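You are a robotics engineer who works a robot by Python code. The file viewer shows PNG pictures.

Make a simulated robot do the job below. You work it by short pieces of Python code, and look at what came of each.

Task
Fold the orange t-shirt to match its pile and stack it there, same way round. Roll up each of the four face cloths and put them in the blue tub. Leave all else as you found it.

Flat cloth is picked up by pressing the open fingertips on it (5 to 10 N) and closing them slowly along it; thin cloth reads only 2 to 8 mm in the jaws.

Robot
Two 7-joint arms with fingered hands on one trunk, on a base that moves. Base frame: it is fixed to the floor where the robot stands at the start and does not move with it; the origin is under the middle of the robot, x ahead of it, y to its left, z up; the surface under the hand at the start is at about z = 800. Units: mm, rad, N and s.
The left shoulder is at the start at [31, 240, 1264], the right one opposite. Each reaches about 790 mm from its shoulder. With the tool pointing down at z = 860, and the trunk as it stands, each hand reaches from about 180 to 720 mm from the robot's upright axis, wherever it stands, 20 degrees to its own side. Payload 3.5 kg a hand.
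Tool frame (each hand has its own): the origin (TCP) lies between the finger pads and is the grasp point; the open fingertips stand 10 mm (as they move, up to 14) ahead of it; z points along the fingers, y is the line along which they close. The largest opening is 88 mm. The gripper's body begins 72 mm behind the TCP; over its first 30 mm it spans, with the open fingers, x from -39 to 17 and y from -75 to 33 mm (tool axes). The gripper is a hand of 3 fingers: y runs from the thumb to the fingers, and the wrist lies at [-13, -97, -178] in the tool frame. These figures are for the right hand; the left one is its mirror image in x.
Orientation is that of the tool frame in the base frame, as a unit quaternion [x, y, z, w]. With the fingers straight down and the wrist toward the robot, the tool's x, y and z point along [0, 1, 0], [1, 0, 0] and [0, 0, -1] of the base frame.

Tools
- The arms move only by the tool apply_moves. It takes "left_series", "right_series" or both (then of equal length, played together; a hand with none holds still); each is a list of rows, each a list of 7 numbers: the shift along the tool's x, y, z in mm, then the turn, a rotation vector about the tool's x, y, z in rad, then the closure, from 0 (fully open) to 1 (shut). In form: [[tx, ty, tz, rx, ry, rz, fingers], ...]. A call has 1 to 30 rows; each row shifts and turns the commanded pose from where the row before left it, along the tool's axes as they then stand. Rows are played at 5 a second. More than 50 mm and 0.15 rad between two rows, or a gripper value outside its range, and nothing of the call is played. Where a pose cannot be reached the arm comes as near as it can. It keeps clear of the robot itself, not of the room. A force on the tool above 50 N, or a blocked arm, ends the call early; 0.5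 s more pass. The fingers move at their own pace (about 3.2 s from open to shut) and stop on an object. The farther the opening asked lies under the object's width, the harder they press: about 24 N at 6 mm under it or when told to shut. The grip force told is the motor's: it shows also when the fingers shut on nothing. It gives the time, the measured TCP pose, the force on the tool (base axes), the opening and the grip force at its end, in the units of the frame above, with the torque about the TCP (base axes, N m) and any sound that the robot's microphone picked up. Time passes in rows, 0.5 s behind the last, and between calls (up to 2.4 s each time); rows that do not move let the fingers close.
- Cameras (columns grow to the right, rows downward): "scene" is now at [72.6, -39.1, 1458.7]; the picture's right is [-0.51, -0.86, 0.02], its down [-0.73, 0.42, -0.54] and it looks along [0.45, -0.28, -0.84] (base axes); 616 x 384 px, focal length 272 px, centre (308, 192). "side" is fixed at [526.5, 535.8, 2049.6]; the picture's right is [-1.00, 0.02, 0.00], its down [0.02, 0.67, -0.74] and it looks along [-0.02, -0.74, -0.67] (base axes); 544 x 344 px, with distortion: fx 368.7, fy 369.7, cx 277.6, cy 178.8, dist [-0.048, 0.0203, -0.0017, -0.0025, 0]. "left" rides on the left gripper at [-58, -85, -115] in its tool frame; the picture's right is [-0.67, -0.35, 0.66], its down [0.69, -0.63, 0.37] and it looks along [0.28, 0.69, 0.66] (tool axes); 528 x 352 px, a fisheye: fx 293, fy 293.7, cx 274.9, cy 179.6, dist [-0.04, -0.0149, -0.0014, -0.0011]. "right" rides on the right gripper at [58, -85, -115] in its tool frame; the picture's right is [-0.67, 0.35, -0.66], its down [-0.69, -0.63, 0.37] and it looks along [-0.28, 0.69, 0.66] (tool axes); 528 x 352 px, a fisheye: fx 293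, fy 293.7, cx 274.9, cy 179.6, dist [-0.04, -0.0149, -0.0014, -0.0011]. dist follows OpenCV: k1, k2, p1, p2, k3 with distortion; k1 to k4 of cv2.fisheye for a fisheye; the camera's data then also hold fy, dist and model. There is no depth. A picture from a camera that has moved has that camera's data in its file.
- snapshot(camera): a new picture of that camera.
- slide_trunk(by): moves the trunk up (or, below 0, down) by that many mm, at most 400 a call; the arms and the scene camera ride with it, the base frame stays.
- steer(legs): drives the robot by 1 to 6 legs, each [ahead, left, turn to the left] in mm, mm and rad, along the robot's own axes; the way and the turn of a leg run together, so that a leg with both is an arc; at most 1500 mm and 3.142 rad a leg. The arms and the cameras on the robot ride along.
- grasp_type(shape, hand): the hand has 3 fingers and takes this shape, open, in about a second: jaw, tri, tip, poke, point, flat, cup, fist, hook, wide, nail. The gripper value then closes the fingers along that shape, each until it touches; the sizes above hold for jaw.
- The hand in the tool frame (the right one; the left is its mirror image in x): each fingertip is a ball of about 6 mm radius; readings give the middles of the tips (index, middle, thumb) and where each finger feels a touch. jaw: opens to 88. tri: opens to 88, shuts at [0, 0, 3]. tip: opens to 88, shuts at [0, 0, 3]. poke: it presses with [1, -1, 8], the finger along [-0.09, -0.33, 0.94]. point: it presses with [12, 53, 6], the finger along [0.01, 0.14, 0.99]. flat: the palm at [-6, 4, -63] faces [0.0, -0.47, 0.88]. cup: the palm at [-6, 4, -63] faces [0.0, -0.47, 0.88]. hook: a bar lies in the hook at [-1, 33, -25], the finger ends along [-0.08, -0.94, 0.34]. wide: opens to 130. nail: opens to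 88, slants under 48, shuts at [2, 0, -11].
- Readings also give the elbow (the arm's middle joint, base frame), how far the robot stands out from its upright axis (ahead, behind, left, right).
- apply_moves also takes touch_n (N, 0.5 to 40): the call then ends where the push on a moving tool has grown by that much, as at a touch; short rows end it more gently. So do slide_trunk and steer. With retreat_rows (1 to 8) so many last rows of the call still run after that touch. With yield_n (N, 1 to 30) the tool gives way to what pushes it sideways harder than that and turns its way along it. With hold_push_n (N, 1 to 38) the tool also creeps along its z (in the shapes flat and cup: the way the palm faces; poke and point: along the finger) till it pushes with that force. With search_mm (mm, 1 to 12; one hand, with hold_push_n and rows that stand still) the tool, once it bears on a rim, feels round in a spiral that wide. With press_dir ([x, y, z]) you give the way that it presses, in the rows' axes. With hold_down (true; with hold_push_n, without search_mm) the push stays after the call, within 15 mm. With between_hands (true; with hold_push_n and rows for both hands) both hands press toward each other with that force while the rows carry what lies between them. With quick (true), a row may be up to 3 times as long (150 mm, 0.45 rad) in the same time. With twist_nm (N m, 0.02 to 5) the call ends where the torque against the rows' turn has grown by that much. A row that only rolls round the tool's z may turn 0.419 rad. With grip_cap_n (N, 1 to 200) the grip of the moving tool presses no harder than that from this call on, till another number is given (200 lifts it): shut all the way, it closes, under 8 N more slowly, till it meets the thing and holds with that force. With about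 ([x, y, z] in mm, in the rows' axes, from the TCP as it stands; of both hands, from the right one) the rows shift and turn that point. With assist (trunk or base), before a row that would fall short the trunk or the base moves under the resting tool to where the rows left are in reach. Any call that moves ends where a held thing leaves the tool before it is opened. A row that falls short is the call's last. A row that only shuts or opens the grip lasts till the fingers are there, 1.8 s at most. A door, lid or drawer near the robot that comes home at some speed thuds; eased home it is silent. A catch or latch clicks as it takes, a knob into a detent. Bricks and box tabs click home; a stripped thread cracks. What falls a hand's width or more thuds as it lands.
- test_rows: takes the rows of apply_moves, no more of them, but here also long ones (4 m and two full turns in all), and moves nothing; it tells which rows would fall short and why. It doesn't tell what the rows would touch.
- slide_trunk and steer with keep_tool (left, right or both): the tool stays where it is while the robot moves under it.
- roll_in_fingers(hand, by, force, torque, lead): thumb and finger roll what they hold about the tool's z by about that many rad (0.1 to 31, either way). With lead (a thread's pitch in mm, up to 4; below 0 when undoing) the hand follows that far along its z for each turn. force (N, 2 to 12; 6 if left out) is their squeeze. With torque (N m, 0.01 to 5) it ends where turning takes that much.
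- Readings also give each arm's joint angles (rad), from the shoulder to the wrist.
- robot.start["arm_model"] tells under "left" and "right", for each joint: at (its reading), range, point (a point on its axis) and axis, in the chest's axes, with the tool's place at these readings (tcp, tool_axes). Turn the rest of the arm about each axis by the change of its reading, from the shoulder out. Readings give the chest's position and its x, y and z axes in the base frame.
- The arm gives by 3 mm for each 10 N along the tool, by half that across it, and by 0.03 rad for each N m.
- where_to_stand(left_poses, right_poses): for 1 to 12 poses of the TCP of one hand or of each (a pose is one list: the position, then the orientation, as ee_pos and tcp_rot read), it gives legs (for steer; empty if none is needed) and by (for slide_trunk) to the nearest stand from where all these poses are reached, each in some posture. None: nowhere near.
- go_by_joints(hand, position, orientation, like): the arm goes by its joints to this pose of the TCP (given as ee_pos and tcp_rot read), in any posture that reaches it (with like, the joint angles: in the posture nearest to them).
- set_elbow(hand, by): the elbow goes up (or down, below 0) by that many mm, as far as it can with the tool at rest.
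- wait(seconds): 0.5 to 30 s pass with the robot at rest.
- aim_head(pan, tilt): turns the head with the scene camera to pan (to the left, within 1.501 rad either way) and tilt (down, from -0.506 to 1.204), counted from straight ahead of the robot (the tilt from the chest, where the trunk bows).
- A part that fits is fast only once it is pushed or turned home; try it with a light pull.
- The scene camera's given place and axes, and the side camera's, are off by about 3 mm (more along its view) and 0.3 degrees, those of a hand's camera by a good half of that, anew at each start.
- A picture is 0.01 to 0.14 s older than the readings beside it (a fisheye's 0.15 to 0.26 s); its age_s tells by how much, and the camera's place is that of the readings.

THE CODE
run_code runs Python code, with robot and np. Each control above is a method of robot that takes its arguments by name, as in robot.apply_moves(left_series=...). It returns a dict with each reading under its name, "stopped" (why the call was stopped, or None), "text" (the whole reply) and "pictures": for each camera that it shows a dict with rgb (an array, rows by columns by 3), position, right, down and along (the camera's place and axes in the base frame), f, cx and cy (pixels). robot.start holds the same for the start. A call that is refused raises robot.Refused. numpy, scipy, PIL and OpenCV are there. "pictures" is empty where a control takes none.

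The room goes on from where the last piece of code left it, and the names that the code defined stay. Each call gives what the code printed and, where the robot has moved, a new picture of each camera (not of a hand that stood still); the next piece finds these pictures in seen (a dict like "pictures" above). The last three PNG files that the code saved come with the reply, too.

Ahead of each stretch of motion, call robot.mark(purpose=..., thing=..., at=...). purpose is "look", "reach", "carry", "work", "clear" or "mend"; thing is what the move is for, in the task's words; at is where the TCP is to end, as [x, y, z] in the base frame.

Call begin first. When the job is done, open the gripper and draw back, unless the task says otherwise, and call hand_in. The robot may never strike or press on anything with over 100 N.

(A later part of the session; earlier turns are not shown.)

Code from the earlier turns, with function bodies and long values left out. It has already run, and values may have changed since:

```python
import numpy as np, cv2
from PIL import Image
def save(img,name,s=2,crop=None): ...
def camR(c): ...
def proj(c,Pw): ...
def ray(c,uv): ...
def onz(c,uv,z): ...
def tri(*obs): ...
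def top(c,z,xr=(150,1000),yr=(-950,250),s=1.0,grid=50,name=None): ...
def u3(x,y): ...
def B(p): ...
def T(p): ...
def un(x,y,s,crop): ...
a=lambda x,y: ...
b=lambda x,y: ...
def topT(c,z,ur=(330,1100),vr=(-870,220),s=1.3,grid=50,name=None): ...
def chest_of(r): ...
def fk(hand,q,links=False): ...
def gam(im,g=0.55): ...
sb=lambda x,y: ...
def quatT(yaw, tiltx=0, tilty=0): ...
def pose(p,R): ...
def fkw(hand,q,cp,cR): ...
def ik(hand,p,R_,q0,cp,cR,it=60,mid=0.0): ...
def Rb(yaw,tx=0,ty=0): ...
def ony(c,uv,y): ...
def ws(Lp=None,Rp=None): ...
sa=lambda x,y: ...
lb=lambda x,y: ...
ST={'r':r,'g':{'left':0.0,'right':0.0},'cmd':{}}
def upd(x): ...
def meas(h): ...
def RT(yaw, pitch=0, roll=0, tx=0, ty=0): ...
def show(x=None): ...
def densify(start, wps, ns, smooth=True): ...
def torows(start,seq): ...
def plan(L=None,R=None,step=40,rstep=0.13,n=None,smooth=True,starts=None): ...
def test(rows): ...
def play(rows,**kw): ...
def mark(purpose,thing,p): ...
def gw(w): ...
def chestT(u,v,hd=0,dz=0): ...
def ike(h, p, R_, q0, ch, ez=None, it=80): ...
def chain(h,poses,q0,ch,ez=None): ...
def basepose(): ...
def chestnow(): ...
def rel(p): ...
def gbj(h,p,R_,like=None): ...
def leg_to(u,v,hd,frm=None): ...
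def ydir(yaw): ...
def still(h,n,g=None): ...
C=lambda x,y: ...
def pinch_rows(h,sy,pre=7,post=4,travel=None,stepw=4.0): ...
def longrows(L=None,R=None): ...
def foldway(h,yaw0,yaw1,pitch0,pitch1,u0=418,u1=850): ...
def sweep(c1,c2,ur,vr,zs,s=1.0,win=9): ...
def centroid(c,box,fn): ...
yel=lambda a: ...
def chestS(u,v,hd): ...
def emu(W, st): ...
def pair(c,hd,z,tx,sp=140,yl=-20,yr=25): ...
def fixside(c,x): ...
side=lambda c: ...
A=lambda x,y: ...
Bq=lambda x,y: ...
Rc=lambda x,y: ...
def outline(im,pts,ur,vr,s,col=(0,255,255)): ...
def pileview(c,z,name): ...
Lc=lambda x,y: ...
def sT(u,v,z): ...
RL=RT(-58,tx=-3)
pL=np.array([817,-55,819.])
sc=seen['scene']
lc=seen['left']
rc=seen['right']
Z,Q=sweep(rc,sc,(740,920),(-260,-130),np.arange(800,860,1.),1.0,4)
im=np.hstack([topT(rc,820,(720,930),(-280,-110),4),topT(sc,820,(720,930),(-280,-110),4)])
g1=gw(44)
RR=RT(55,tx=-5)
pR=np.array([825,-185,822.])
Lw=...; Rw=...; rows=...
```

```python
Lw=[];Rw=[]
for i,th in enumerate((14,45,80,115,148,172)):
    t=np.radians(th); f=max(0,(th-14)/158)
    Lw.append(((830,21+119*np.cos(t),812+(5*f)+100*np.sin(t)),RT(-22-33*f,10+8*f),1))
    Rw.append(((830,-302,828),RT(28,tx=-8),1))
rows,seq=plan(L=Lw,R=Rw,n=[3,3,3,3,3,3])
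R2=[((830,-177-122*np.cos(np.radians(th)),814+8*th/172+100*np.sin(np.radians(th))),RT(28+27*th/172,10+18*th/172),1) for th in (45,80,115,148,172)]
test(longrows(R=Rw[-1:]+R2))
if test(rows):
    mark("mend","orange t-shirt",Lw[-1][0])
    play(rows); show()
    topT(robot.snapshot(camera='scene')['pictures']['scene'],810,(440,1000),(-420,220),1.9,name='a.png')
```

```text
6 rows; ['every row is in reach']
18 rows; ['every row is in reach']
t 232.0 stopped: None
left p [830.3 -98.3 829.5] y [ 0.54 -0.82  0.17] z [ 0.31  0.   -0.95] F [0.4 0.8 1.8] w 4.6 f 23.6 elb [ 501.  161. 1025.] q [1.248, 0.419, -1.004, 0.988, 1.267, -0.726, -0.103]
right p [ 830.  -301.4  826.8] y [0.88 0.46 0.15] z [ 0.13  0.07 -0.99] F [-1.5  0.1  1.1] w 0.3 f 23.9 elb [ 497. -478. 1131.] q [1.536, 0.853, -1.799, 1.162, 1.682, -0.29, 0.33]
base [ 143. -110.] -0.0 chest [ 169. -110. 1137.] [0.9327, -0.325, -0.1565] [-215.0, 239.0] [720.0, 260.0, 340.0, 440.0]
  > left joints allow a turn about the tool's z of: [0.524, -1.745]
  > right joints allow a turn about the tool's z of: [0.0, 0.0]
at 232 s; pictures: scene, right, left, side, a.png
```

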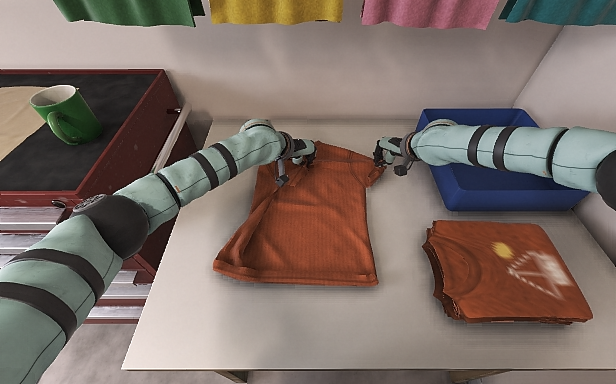

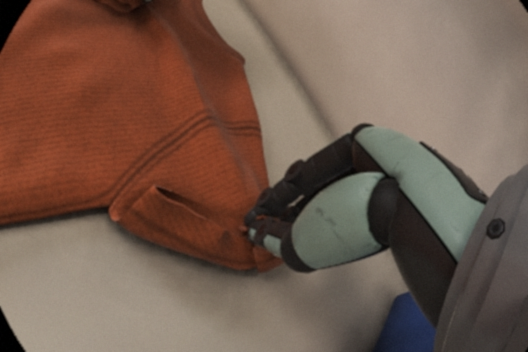

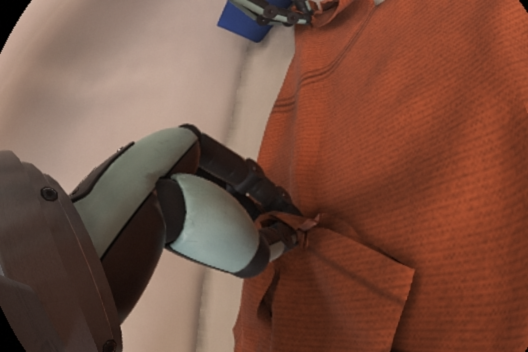

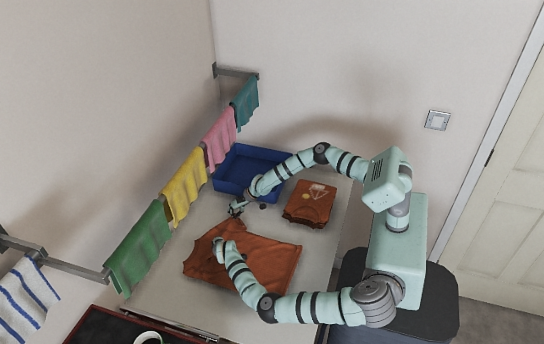

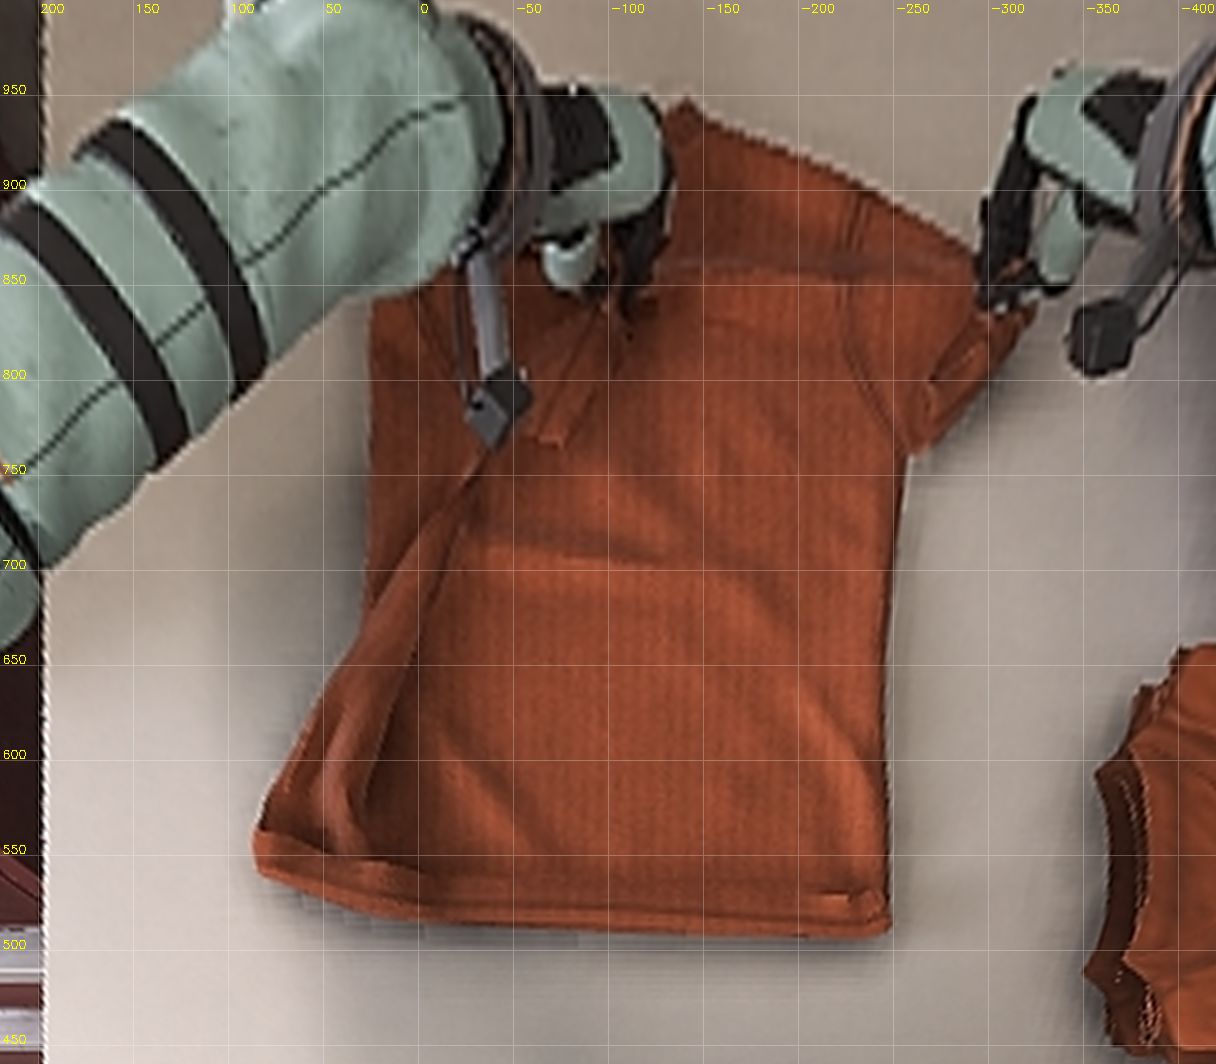

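```python
g1=gw(30); RL=RT(-58,22)
Lw=[((828,-130,828),RL,1),((828,-134,826),RL,g1),((818,-170,824),RT(-58,26),g1),((790,-150,890),RT(-55,15),g1),((680,-20,900),RT(-40,5),gw(14)),((600,30,890),RT(-25,0),gw(14))]
rowsL,_=plan(L=Lw[:5],n=[3,5,4,3,5])
R2=[((829,-173-131*np.cos(np.radians(th)),814+14*th/172+105*np.sin(np.radians(th))),RT(28+27*th/172,10+20*th/172),1) for th in (30,58,86,115,145,172)]
if test(rowsL):
    mark("mend","orange t-shirt",Lw[4][0])
    play(rowsL)
    pl,Rl=meas('left'); L2=[(pl+(np.array([590,30,890])-pl)*(i+1)/6,RT(-40+15*(i+1)/6,5-5*(i+1)/6),gw(14)) for i in range(6)]
    rows,_=plan(L=L2,R=R2,n=[3]*6)
    if test(rows):
        mark("mend","orange t-shirt",R2[-1][0])
        play(rows)
    show()
    topT(robot.snapshot(camera='scene')['pictures']['scene'],810,(440,1000),(-420,220),1.9,name='a.png')
```

```text
20 rows; ['every row is in reach']
18 rows; ['every row is in reach']
t 242.5 stopped: None
left p [590.3  32.2 890.1] y [ 0.9  -0.43  0.  ] z [ 0.  0. -1.] F [ 0.1 -1.8  0.6] w 13.6 f 0.1 elb [ 406.  353. 1056.] q [0.946, 1.094, -0.908, 2.293, 1.201, -1.48, 1.368]
right p [827.5 -43.4 841.5] y [0.49 0.82 0.28] z [ 0.5  -0.01 -0.87] F [-4.2 -0.6  0.8] w 0.0 f 23.9 elb [ 522. -329. 1088.] q [1.543, 0.332, -1.637, 0.979, 0.689, -0.391, 0.798]
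base [ 143. -110.] -0.0 chest [ 168. -108. 1138.] [0.9329, -0.3252, -0.1548] [-215.0, 239.0] [700.0, 260.0, 530.0, 300.0]
  > left joints allow a turn about the tool's z of: [5.061, -0.873]
  > right joints allow a turn about the tool's z of: [1.222, -0.175]
at 243 s; pictures: scene, right, left, side, a.png
```

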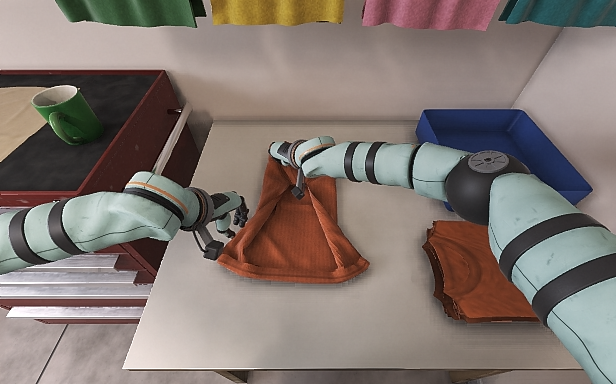

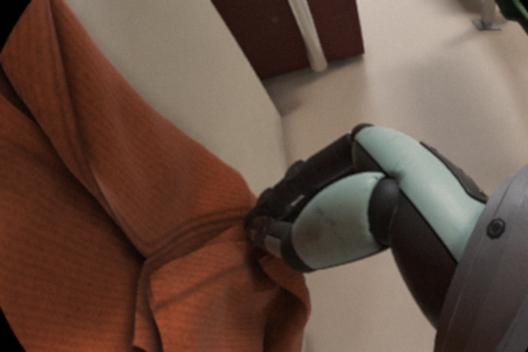

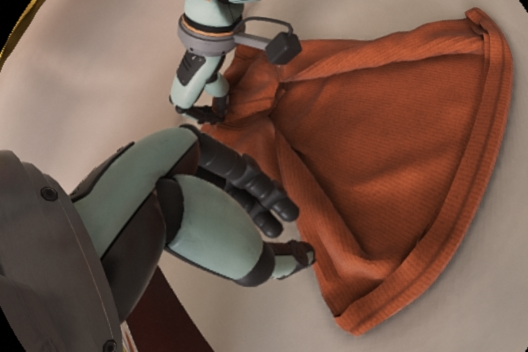

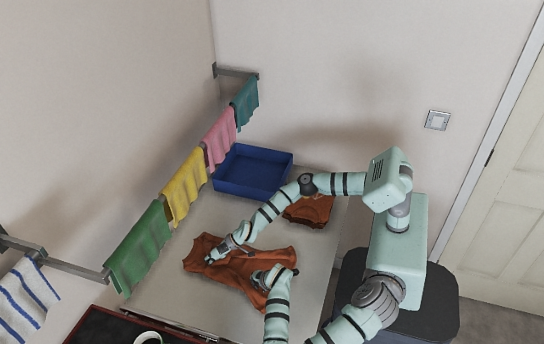

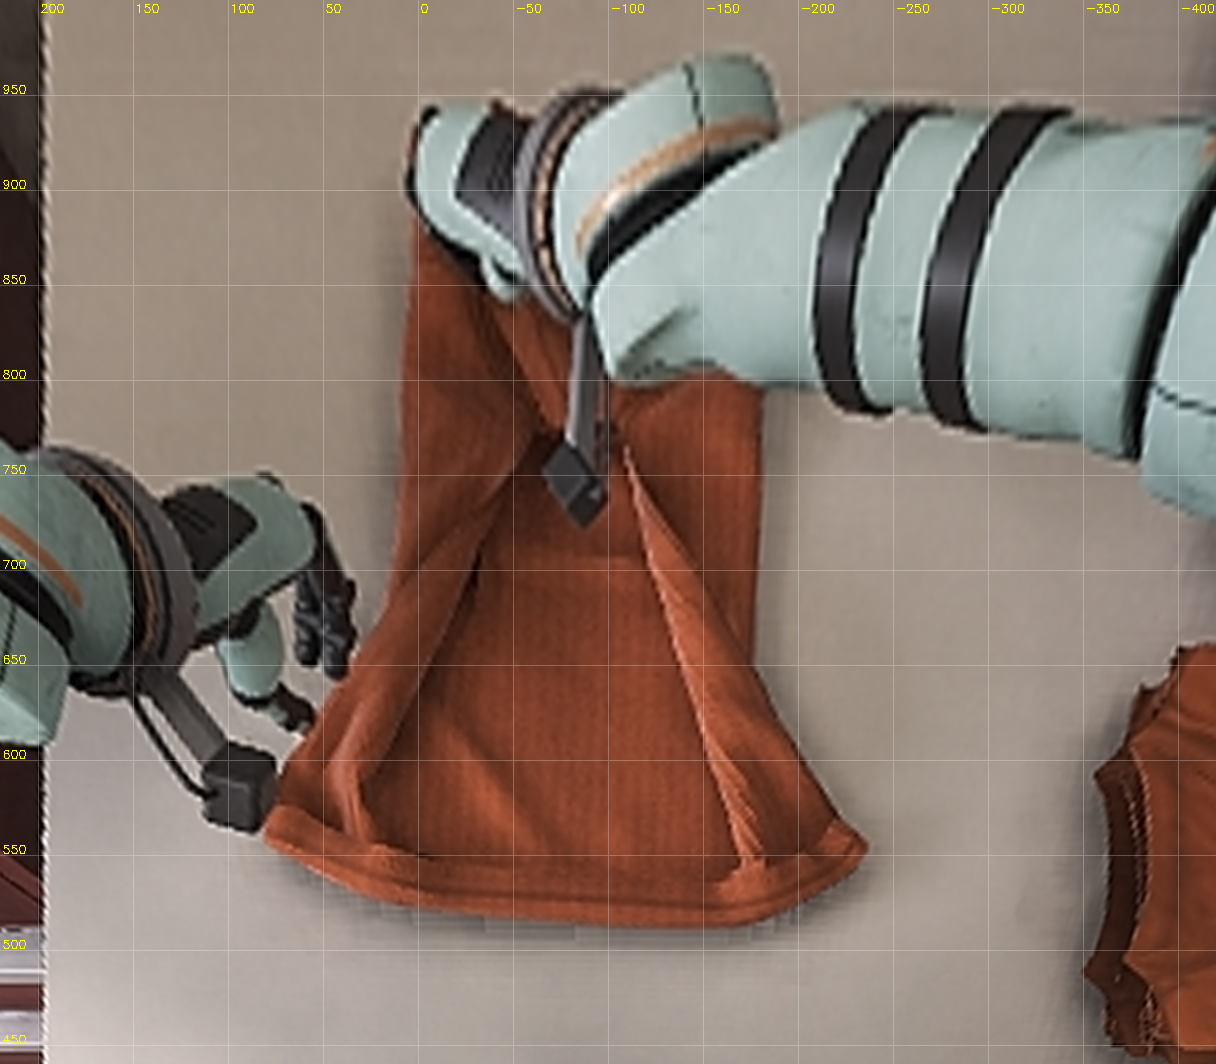

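```python
import inspect
sc=robot.snapshot(camera='scene')['pictures']['scene']
sd=robot.snapshot(camera='side')['pictures']['side']
save(sc['rgb'],'a.png',2)
save(sd['rgb'],'b.png',2)
show()
```

```text
t 242.5 stopped: None
left p [590.3  32.2 890.1] y [ 0.9  -0.43  0.  ] z [ 0.  0. -1.] F [ 0.1 -1.8  0.6] w 13.6 f 0.1 elb [ 406.  353. 1056.] q [0.946, 1.094, -0.908, 2.293, 1.201, -1.48, 1.368]
right p [827.5 -43.4 841.5] y [0.49 0.82 0.28] z [ 0.5  -0.01 -0.87] F [-4.2 -0.6  0.8] w 0.0 f 23.9 elb [ 522. -329. 1088.] q [1.543, 0.332, -1.637, 0.979, 0.689, -0.391, 0.798]
base [ 143. -110.] -0.0 chest [ 168. -108. 1138.] [0.9329, -0.3252, -0.1548] [-215.0, 239.0] [700.0, 260.0, 530.0, 300.0]
  > left joints allow a turn about the tool's z of: [5.061, -0.873]
  > right joints allow a turn about the tool's z of: [1.222, -0.175]
at 244 s; pictures: a.png, b.png
```

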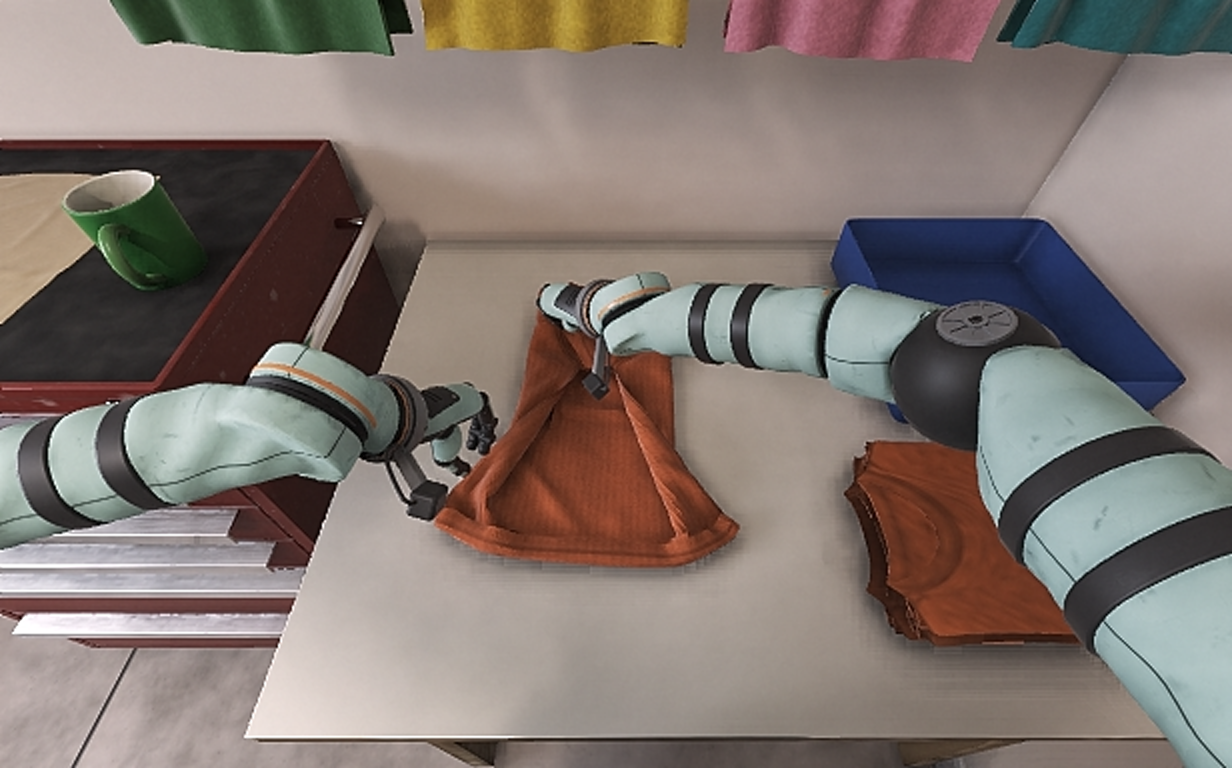

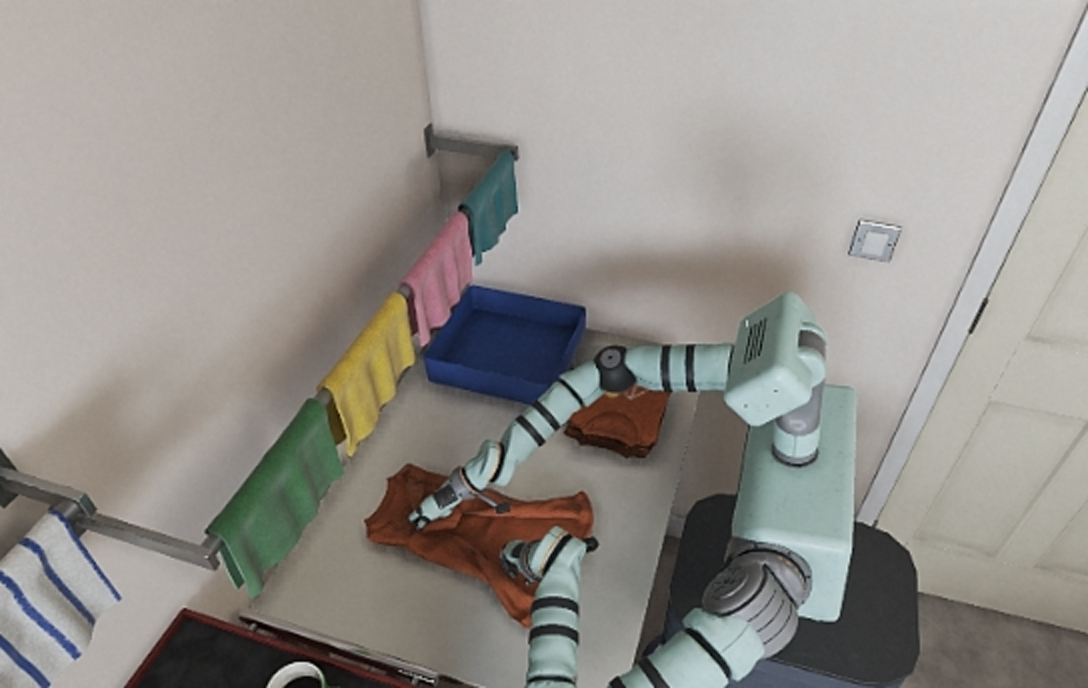

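```python
rc=robot.snapshot(camera='right')['pictures']['right']
lc=robot.snapshot(camera='left')['pictures']['left']
save(gam(rc['rgb'],0.8),'a.png',2)
save(gam(lc['rgb'],0.8),'b.png',2)
save(gam(sd['rgb'],0.8),'c.png',6,(170,220,310,325))
```

```text
at 244 s; pictures: a.png, b.png, c.png
```

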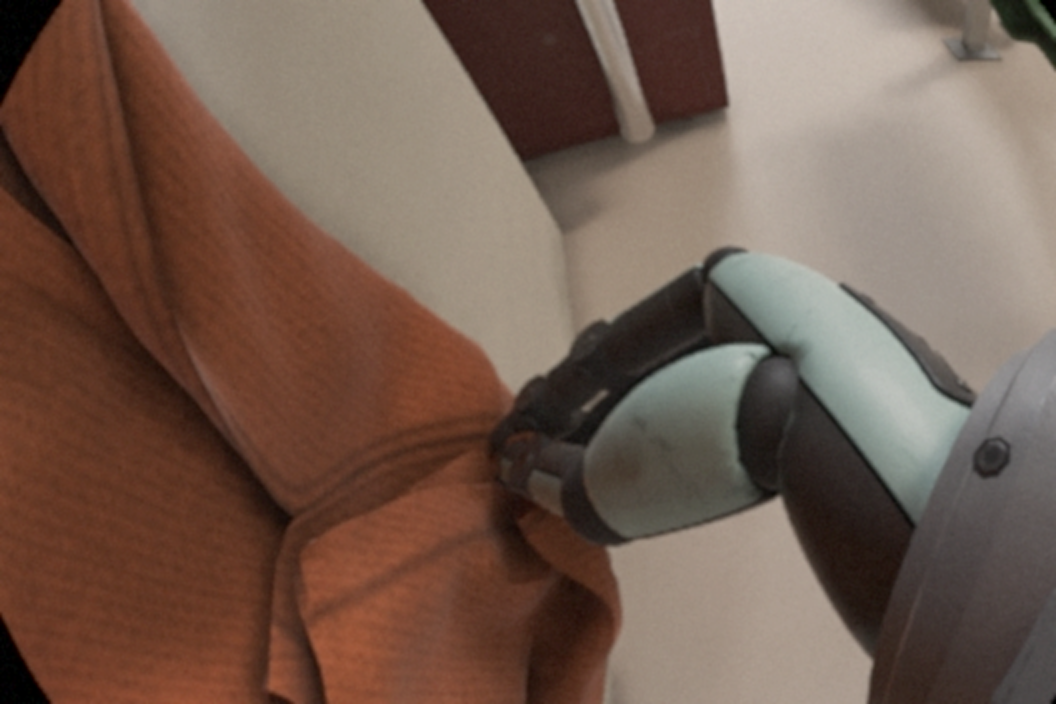

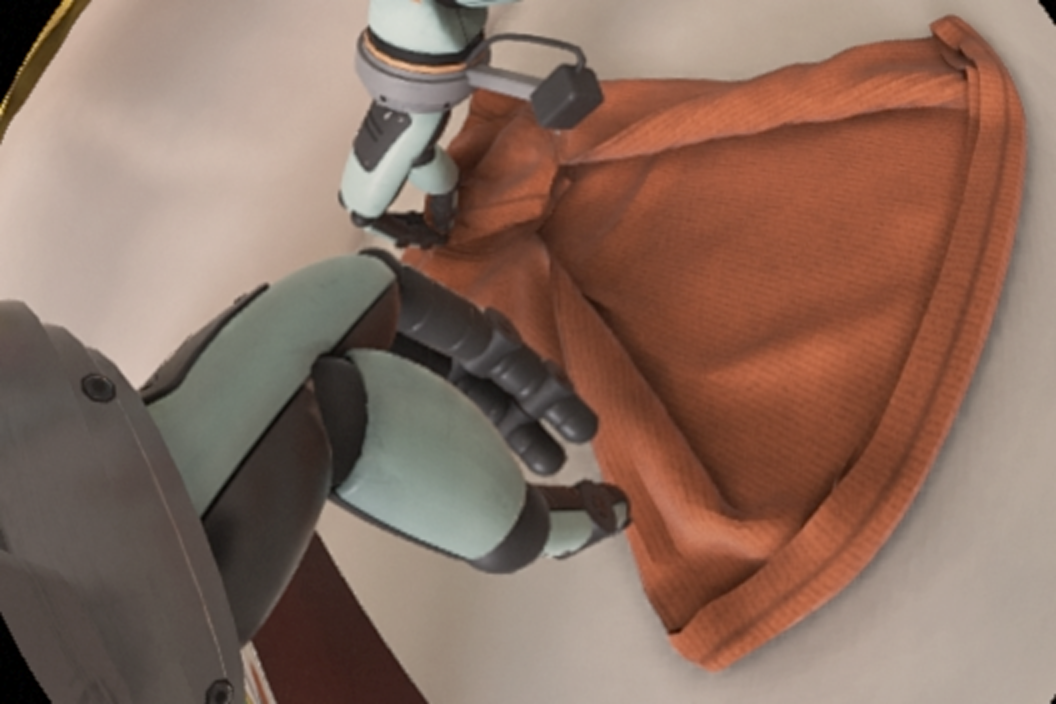

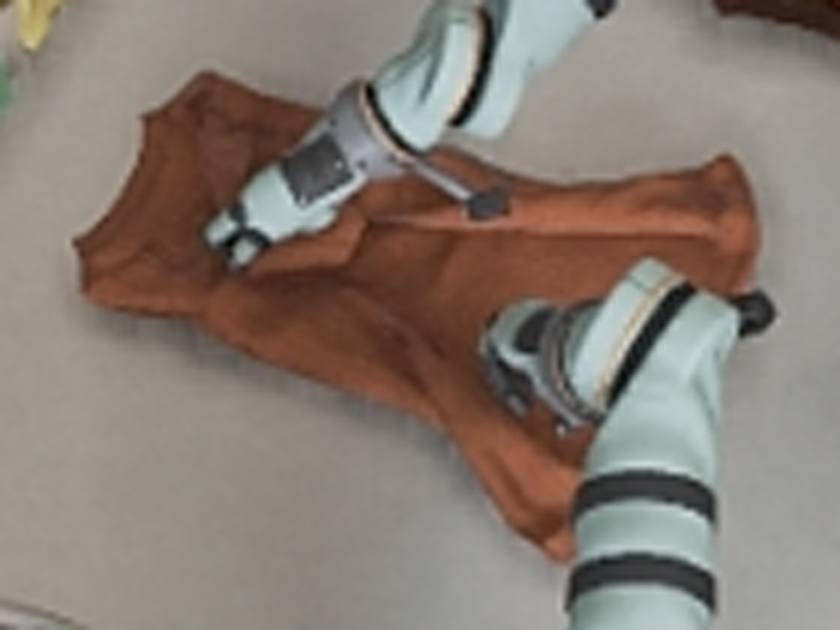

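```python
p,R_=meas('right')
W=[(p+[0,4,0],R_,gw(26)),(p+[0,6,0],R_,gw(30)),(p+[2,26,-3],R_,gw(30)),(p+[-5,34,45],R_,gw(30))]
rows,seq=plan(R=W,n=[3,3,3,3])
test(rows)
mark('clear','orange t-shirt',W[-1][0])
x=play(rows); show()
```

```text
12 rows; ['every row is in reach']
t 247.5 stopped: None
left p [589.7  32.2 889.7] y [ 0.9  -0.43 -0.  ] z [-0.  0. -1.] F [ 0.2 -2.8  0.1] w 13.6 f 0.1 elb [ 406.  353. 1055.] q [0.946, 1.094, -0.908, 2.293, 1.201, -1.482, 1.368]
right p [821.5  -9.2 886.4] y [0.49 0.82 0.28] z [ 0.5  -0.01 -0.87] F [-4.   1.4  0.4] w 28.7 f 0.1 elb [ 525. -308. 1121.] q [1.669, 0.298, -1.681, 1.005, 0.836, -0.459, 0.815]
base [ 143. -110.] -0.0 chest [ 168. -108. 1138.] [0.9329, -0.3252, -0.1549] [-215.0, 239.0] [700.0, 260.0, 530.0, 300.0]
  > right joints allow a turn about the tool's z of: [1.047, 0.0]
at 247 s; pictures: scene, right, side
```

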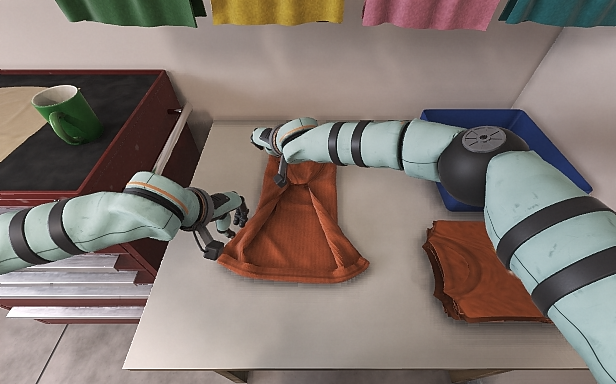

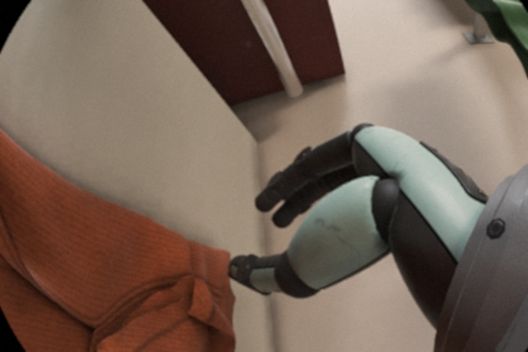

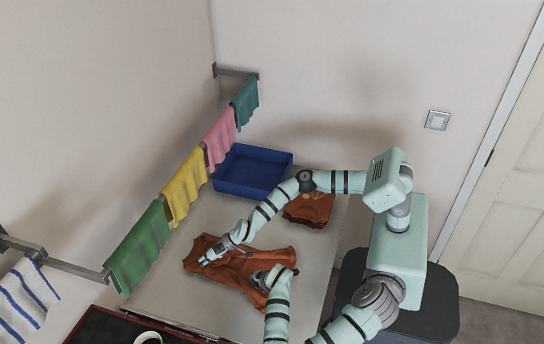

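```python
sc=robot.snapshot(camera='scene')['pictures']['scene']
lc=robot.snapshot(camera='left')['pictures']['left']
sd=robot.snapshot(camera='side')['pictures']['side']
def G(c,g=0.75):
    d=dict(c); d['rgb']=gam(c['rgb'],g); return d
topT(G(sc),812,(460,980),(-300,140),2.0,name='a.png')
topT(G(lc),815,(460,800),(-300,140),2.4,name='b.png')
topT(G(side(sd)),815,(460,980),(-300,140),2.0,name='c.png')
```

```text
at 247 s; pictures: a.png, b.png, c.png
```

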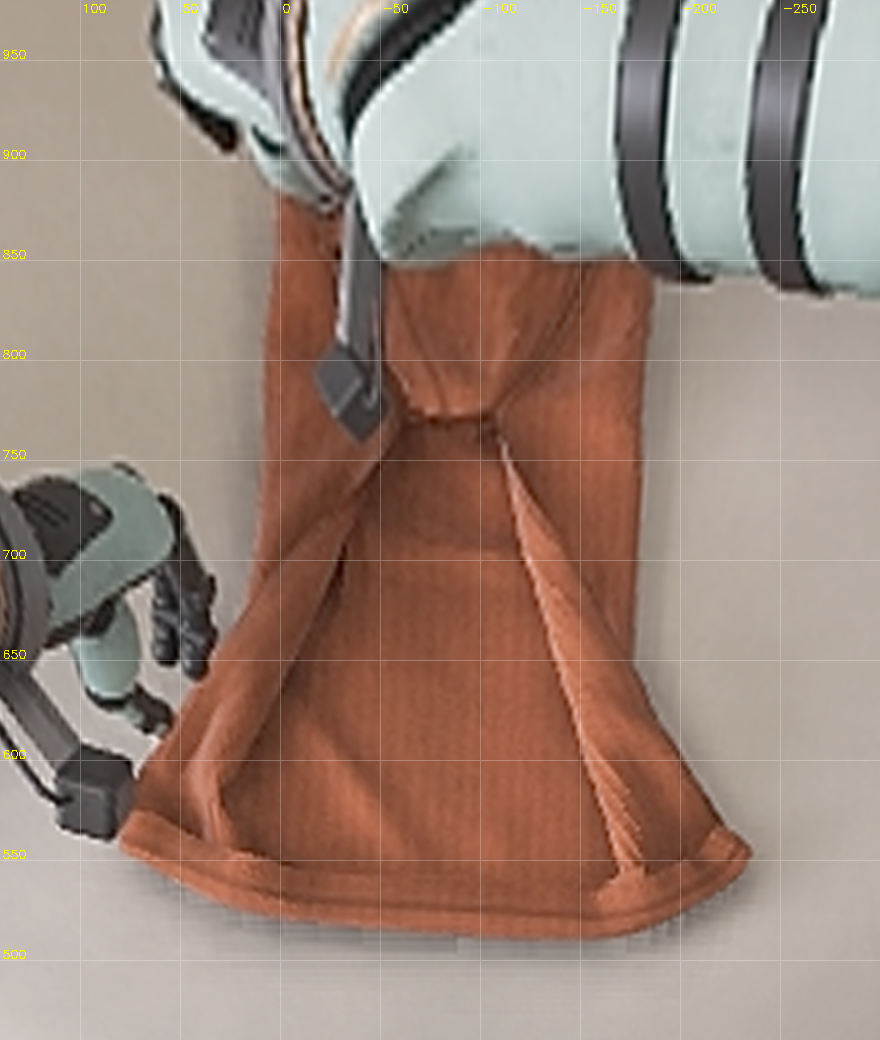

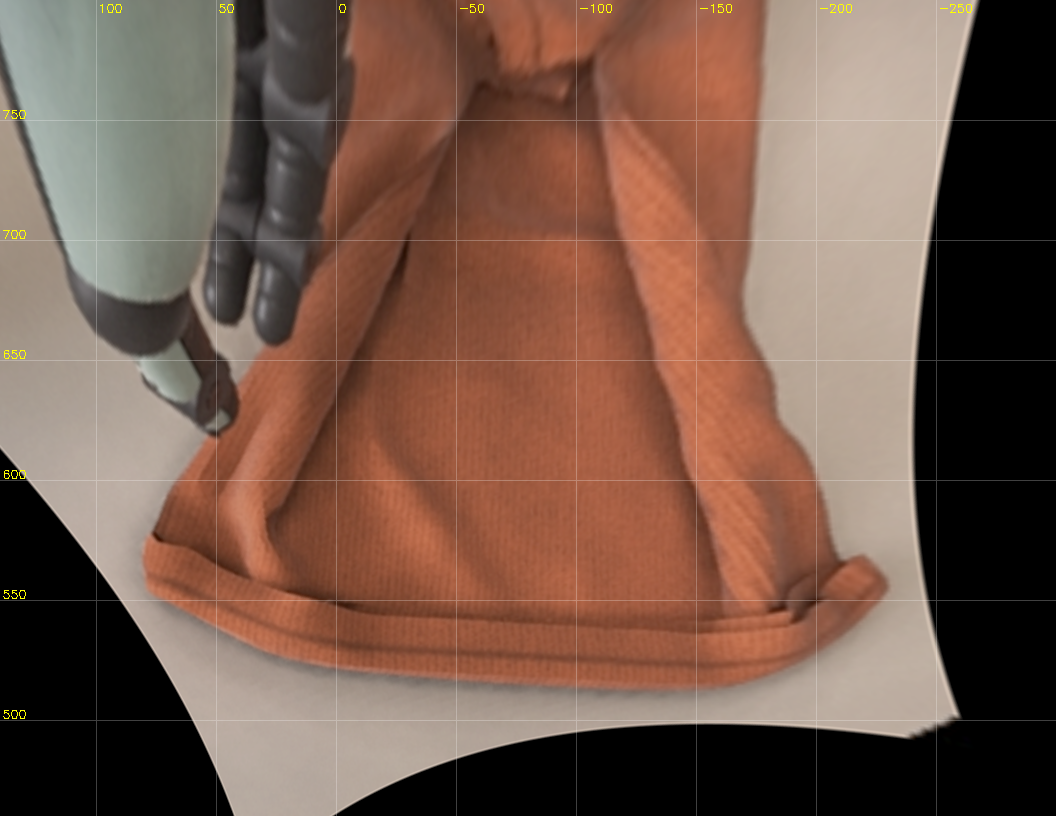

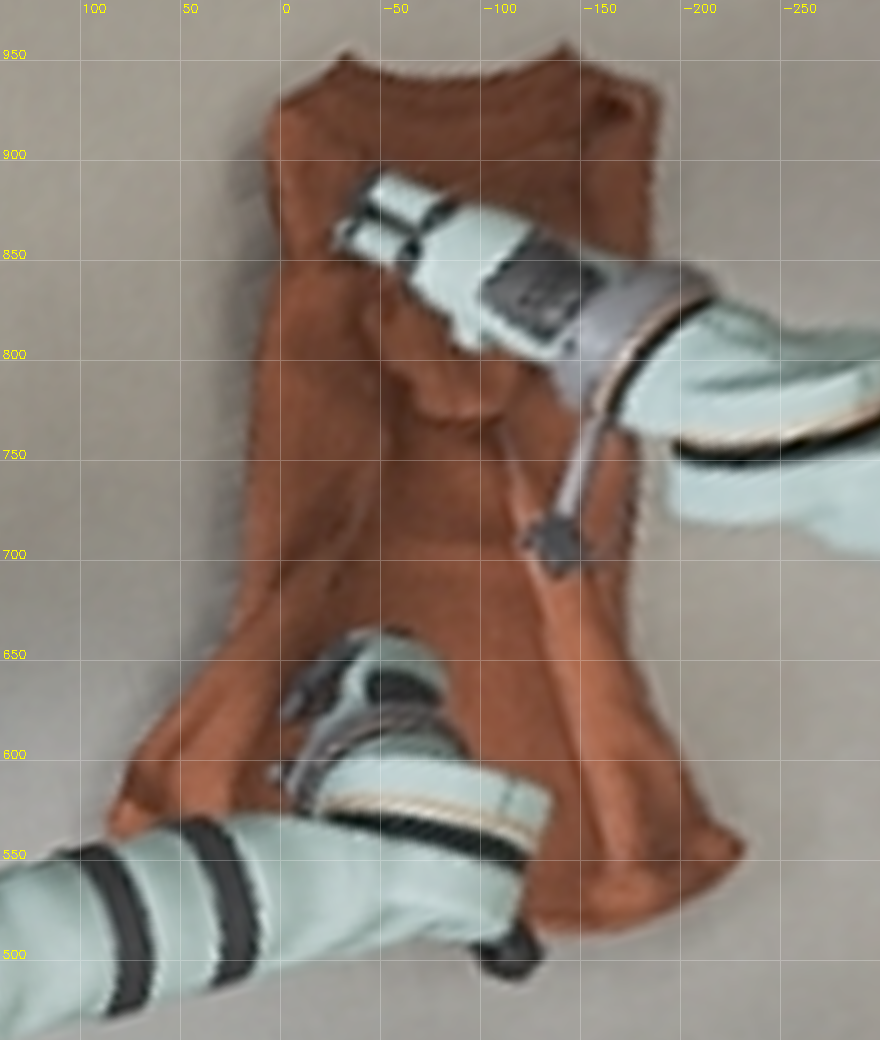

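```python
W=[((740,-90,905),RT(45,20),gw(32)),((555,-222,885),RT(20,0),gw(34))]
rows,seq=plan(R=W,n=[3,7])
if test(rows):
    mark('reach','orange t-shirt',W[-1][0])
    x=play(rows); show()
    rc=robot.snapshot(camera='right')['pictures']['right']
    sc=robot.snapshot(camera='scene')['pictures']['scene']
    save(gam(rc['rgb'],0.8),'a.png',2.4)
    topT(G(sc),812,(460,980),(-300,140),2.0,name='b.png')
```

```text
10 rows; ['every row is in reach']
t 250.7 stopped: None
left p [590.3  31.5 890.1] y [ 0.9  -0.43 -0.  ] z [-0.  0. -1.] F [-1.  -0.9  0.3] w 13.6 f 0.1 elb [ 406.  353. 1055.] q [0.948, 1.094, -0.908, 2.292, 1.203, -1.48, 1.367]
right p [ 555.6 -222.1  883.7] y [0.94 0.35 0.  ] z [-0.  0. -1.] F [-3.   0.3 -0.8] w 32.8 f 0.0 elb [ 454. -542. 1150.] q [1.473, 1.115, -1.555, 2.403, 1.035, -1.382, 1.906]
base [ 143. -110.] -0.0 chest [ 167. -109. 1138.] [0.9329, -0.3252, -0.1549] [-215.0, 239.0] [490.0, 260.0, 530.0, 500.0]
  > right joints allow a turn about the tool's z of: [0.698, -0.698]
at 251 s; pictures: scene, right, side, a.png, b.png
```

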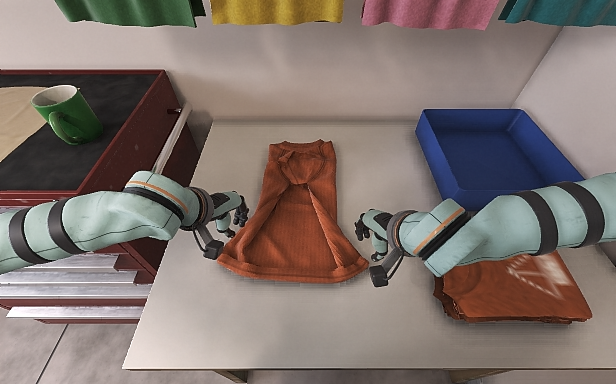

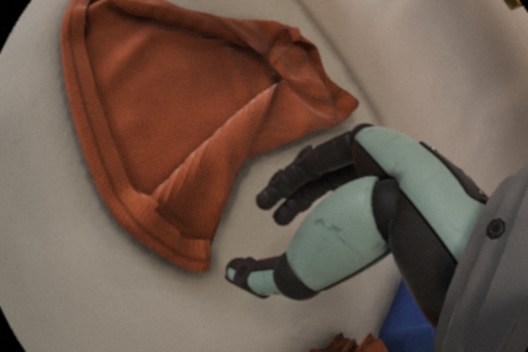

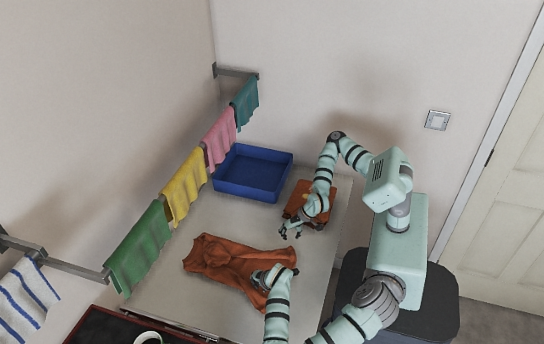

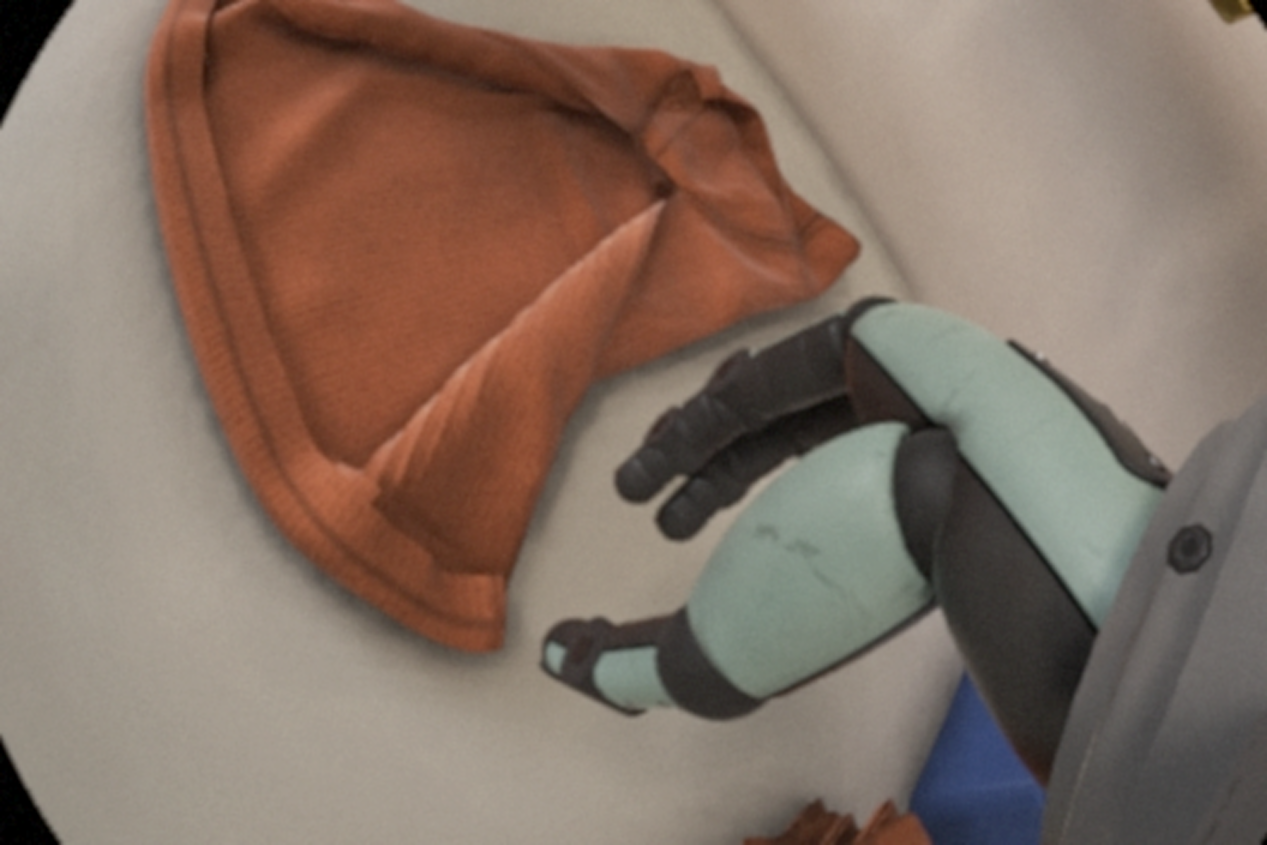

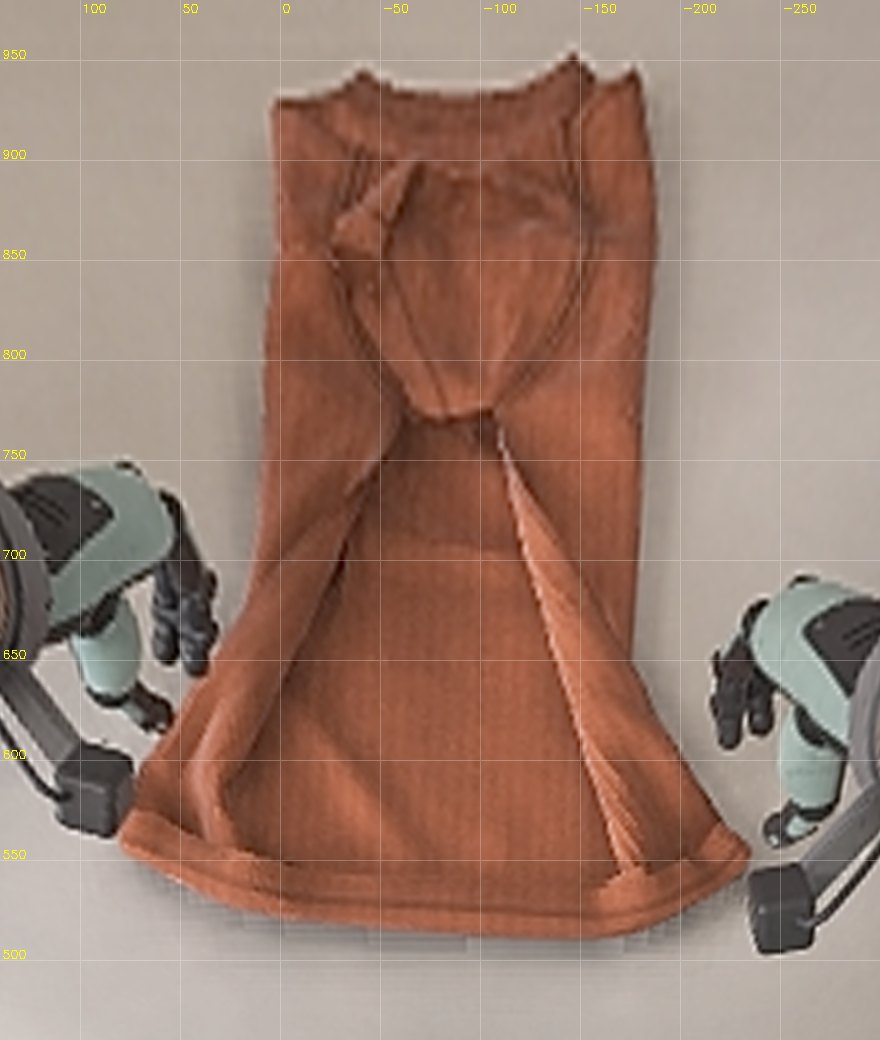

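```python
lc=robot.snapshot(camera='left')['pictures']['left']
def avg(camname,n=4):
    ps=[robot.snapshot(camera=camname)['pictures'][camname] for _ in range(n)]
    d=dict(ps[-1]); d['rgb']=np.mean([p_['rgb'].astype(float) for p_ in ps],0).round().astype(np.uint8); return d
rc=avg('right'); lc=avg('left'); sc=avg('scene')
def sharp(im,a=1.2,s=1.2):
    f=im.astype(np.float32); b=cv2.GaussianBlur(f,(0,0),s); return np.clip(f+a*(f-b),0,255).astype(np.uint8)
save(gam(sharp(rc['rgb']),0.7),'a.png',7,(90,160,230,285))
save(gam(sharp(lc['rgb']),0.7),'b.png',7,(310,230,450,345))
save(gam(sharp(lc['rgb']),0.7),'c.png',8,(420,0,528,110))
```

```text
at 251 s; pictures: a.png, b.png, c.png
```

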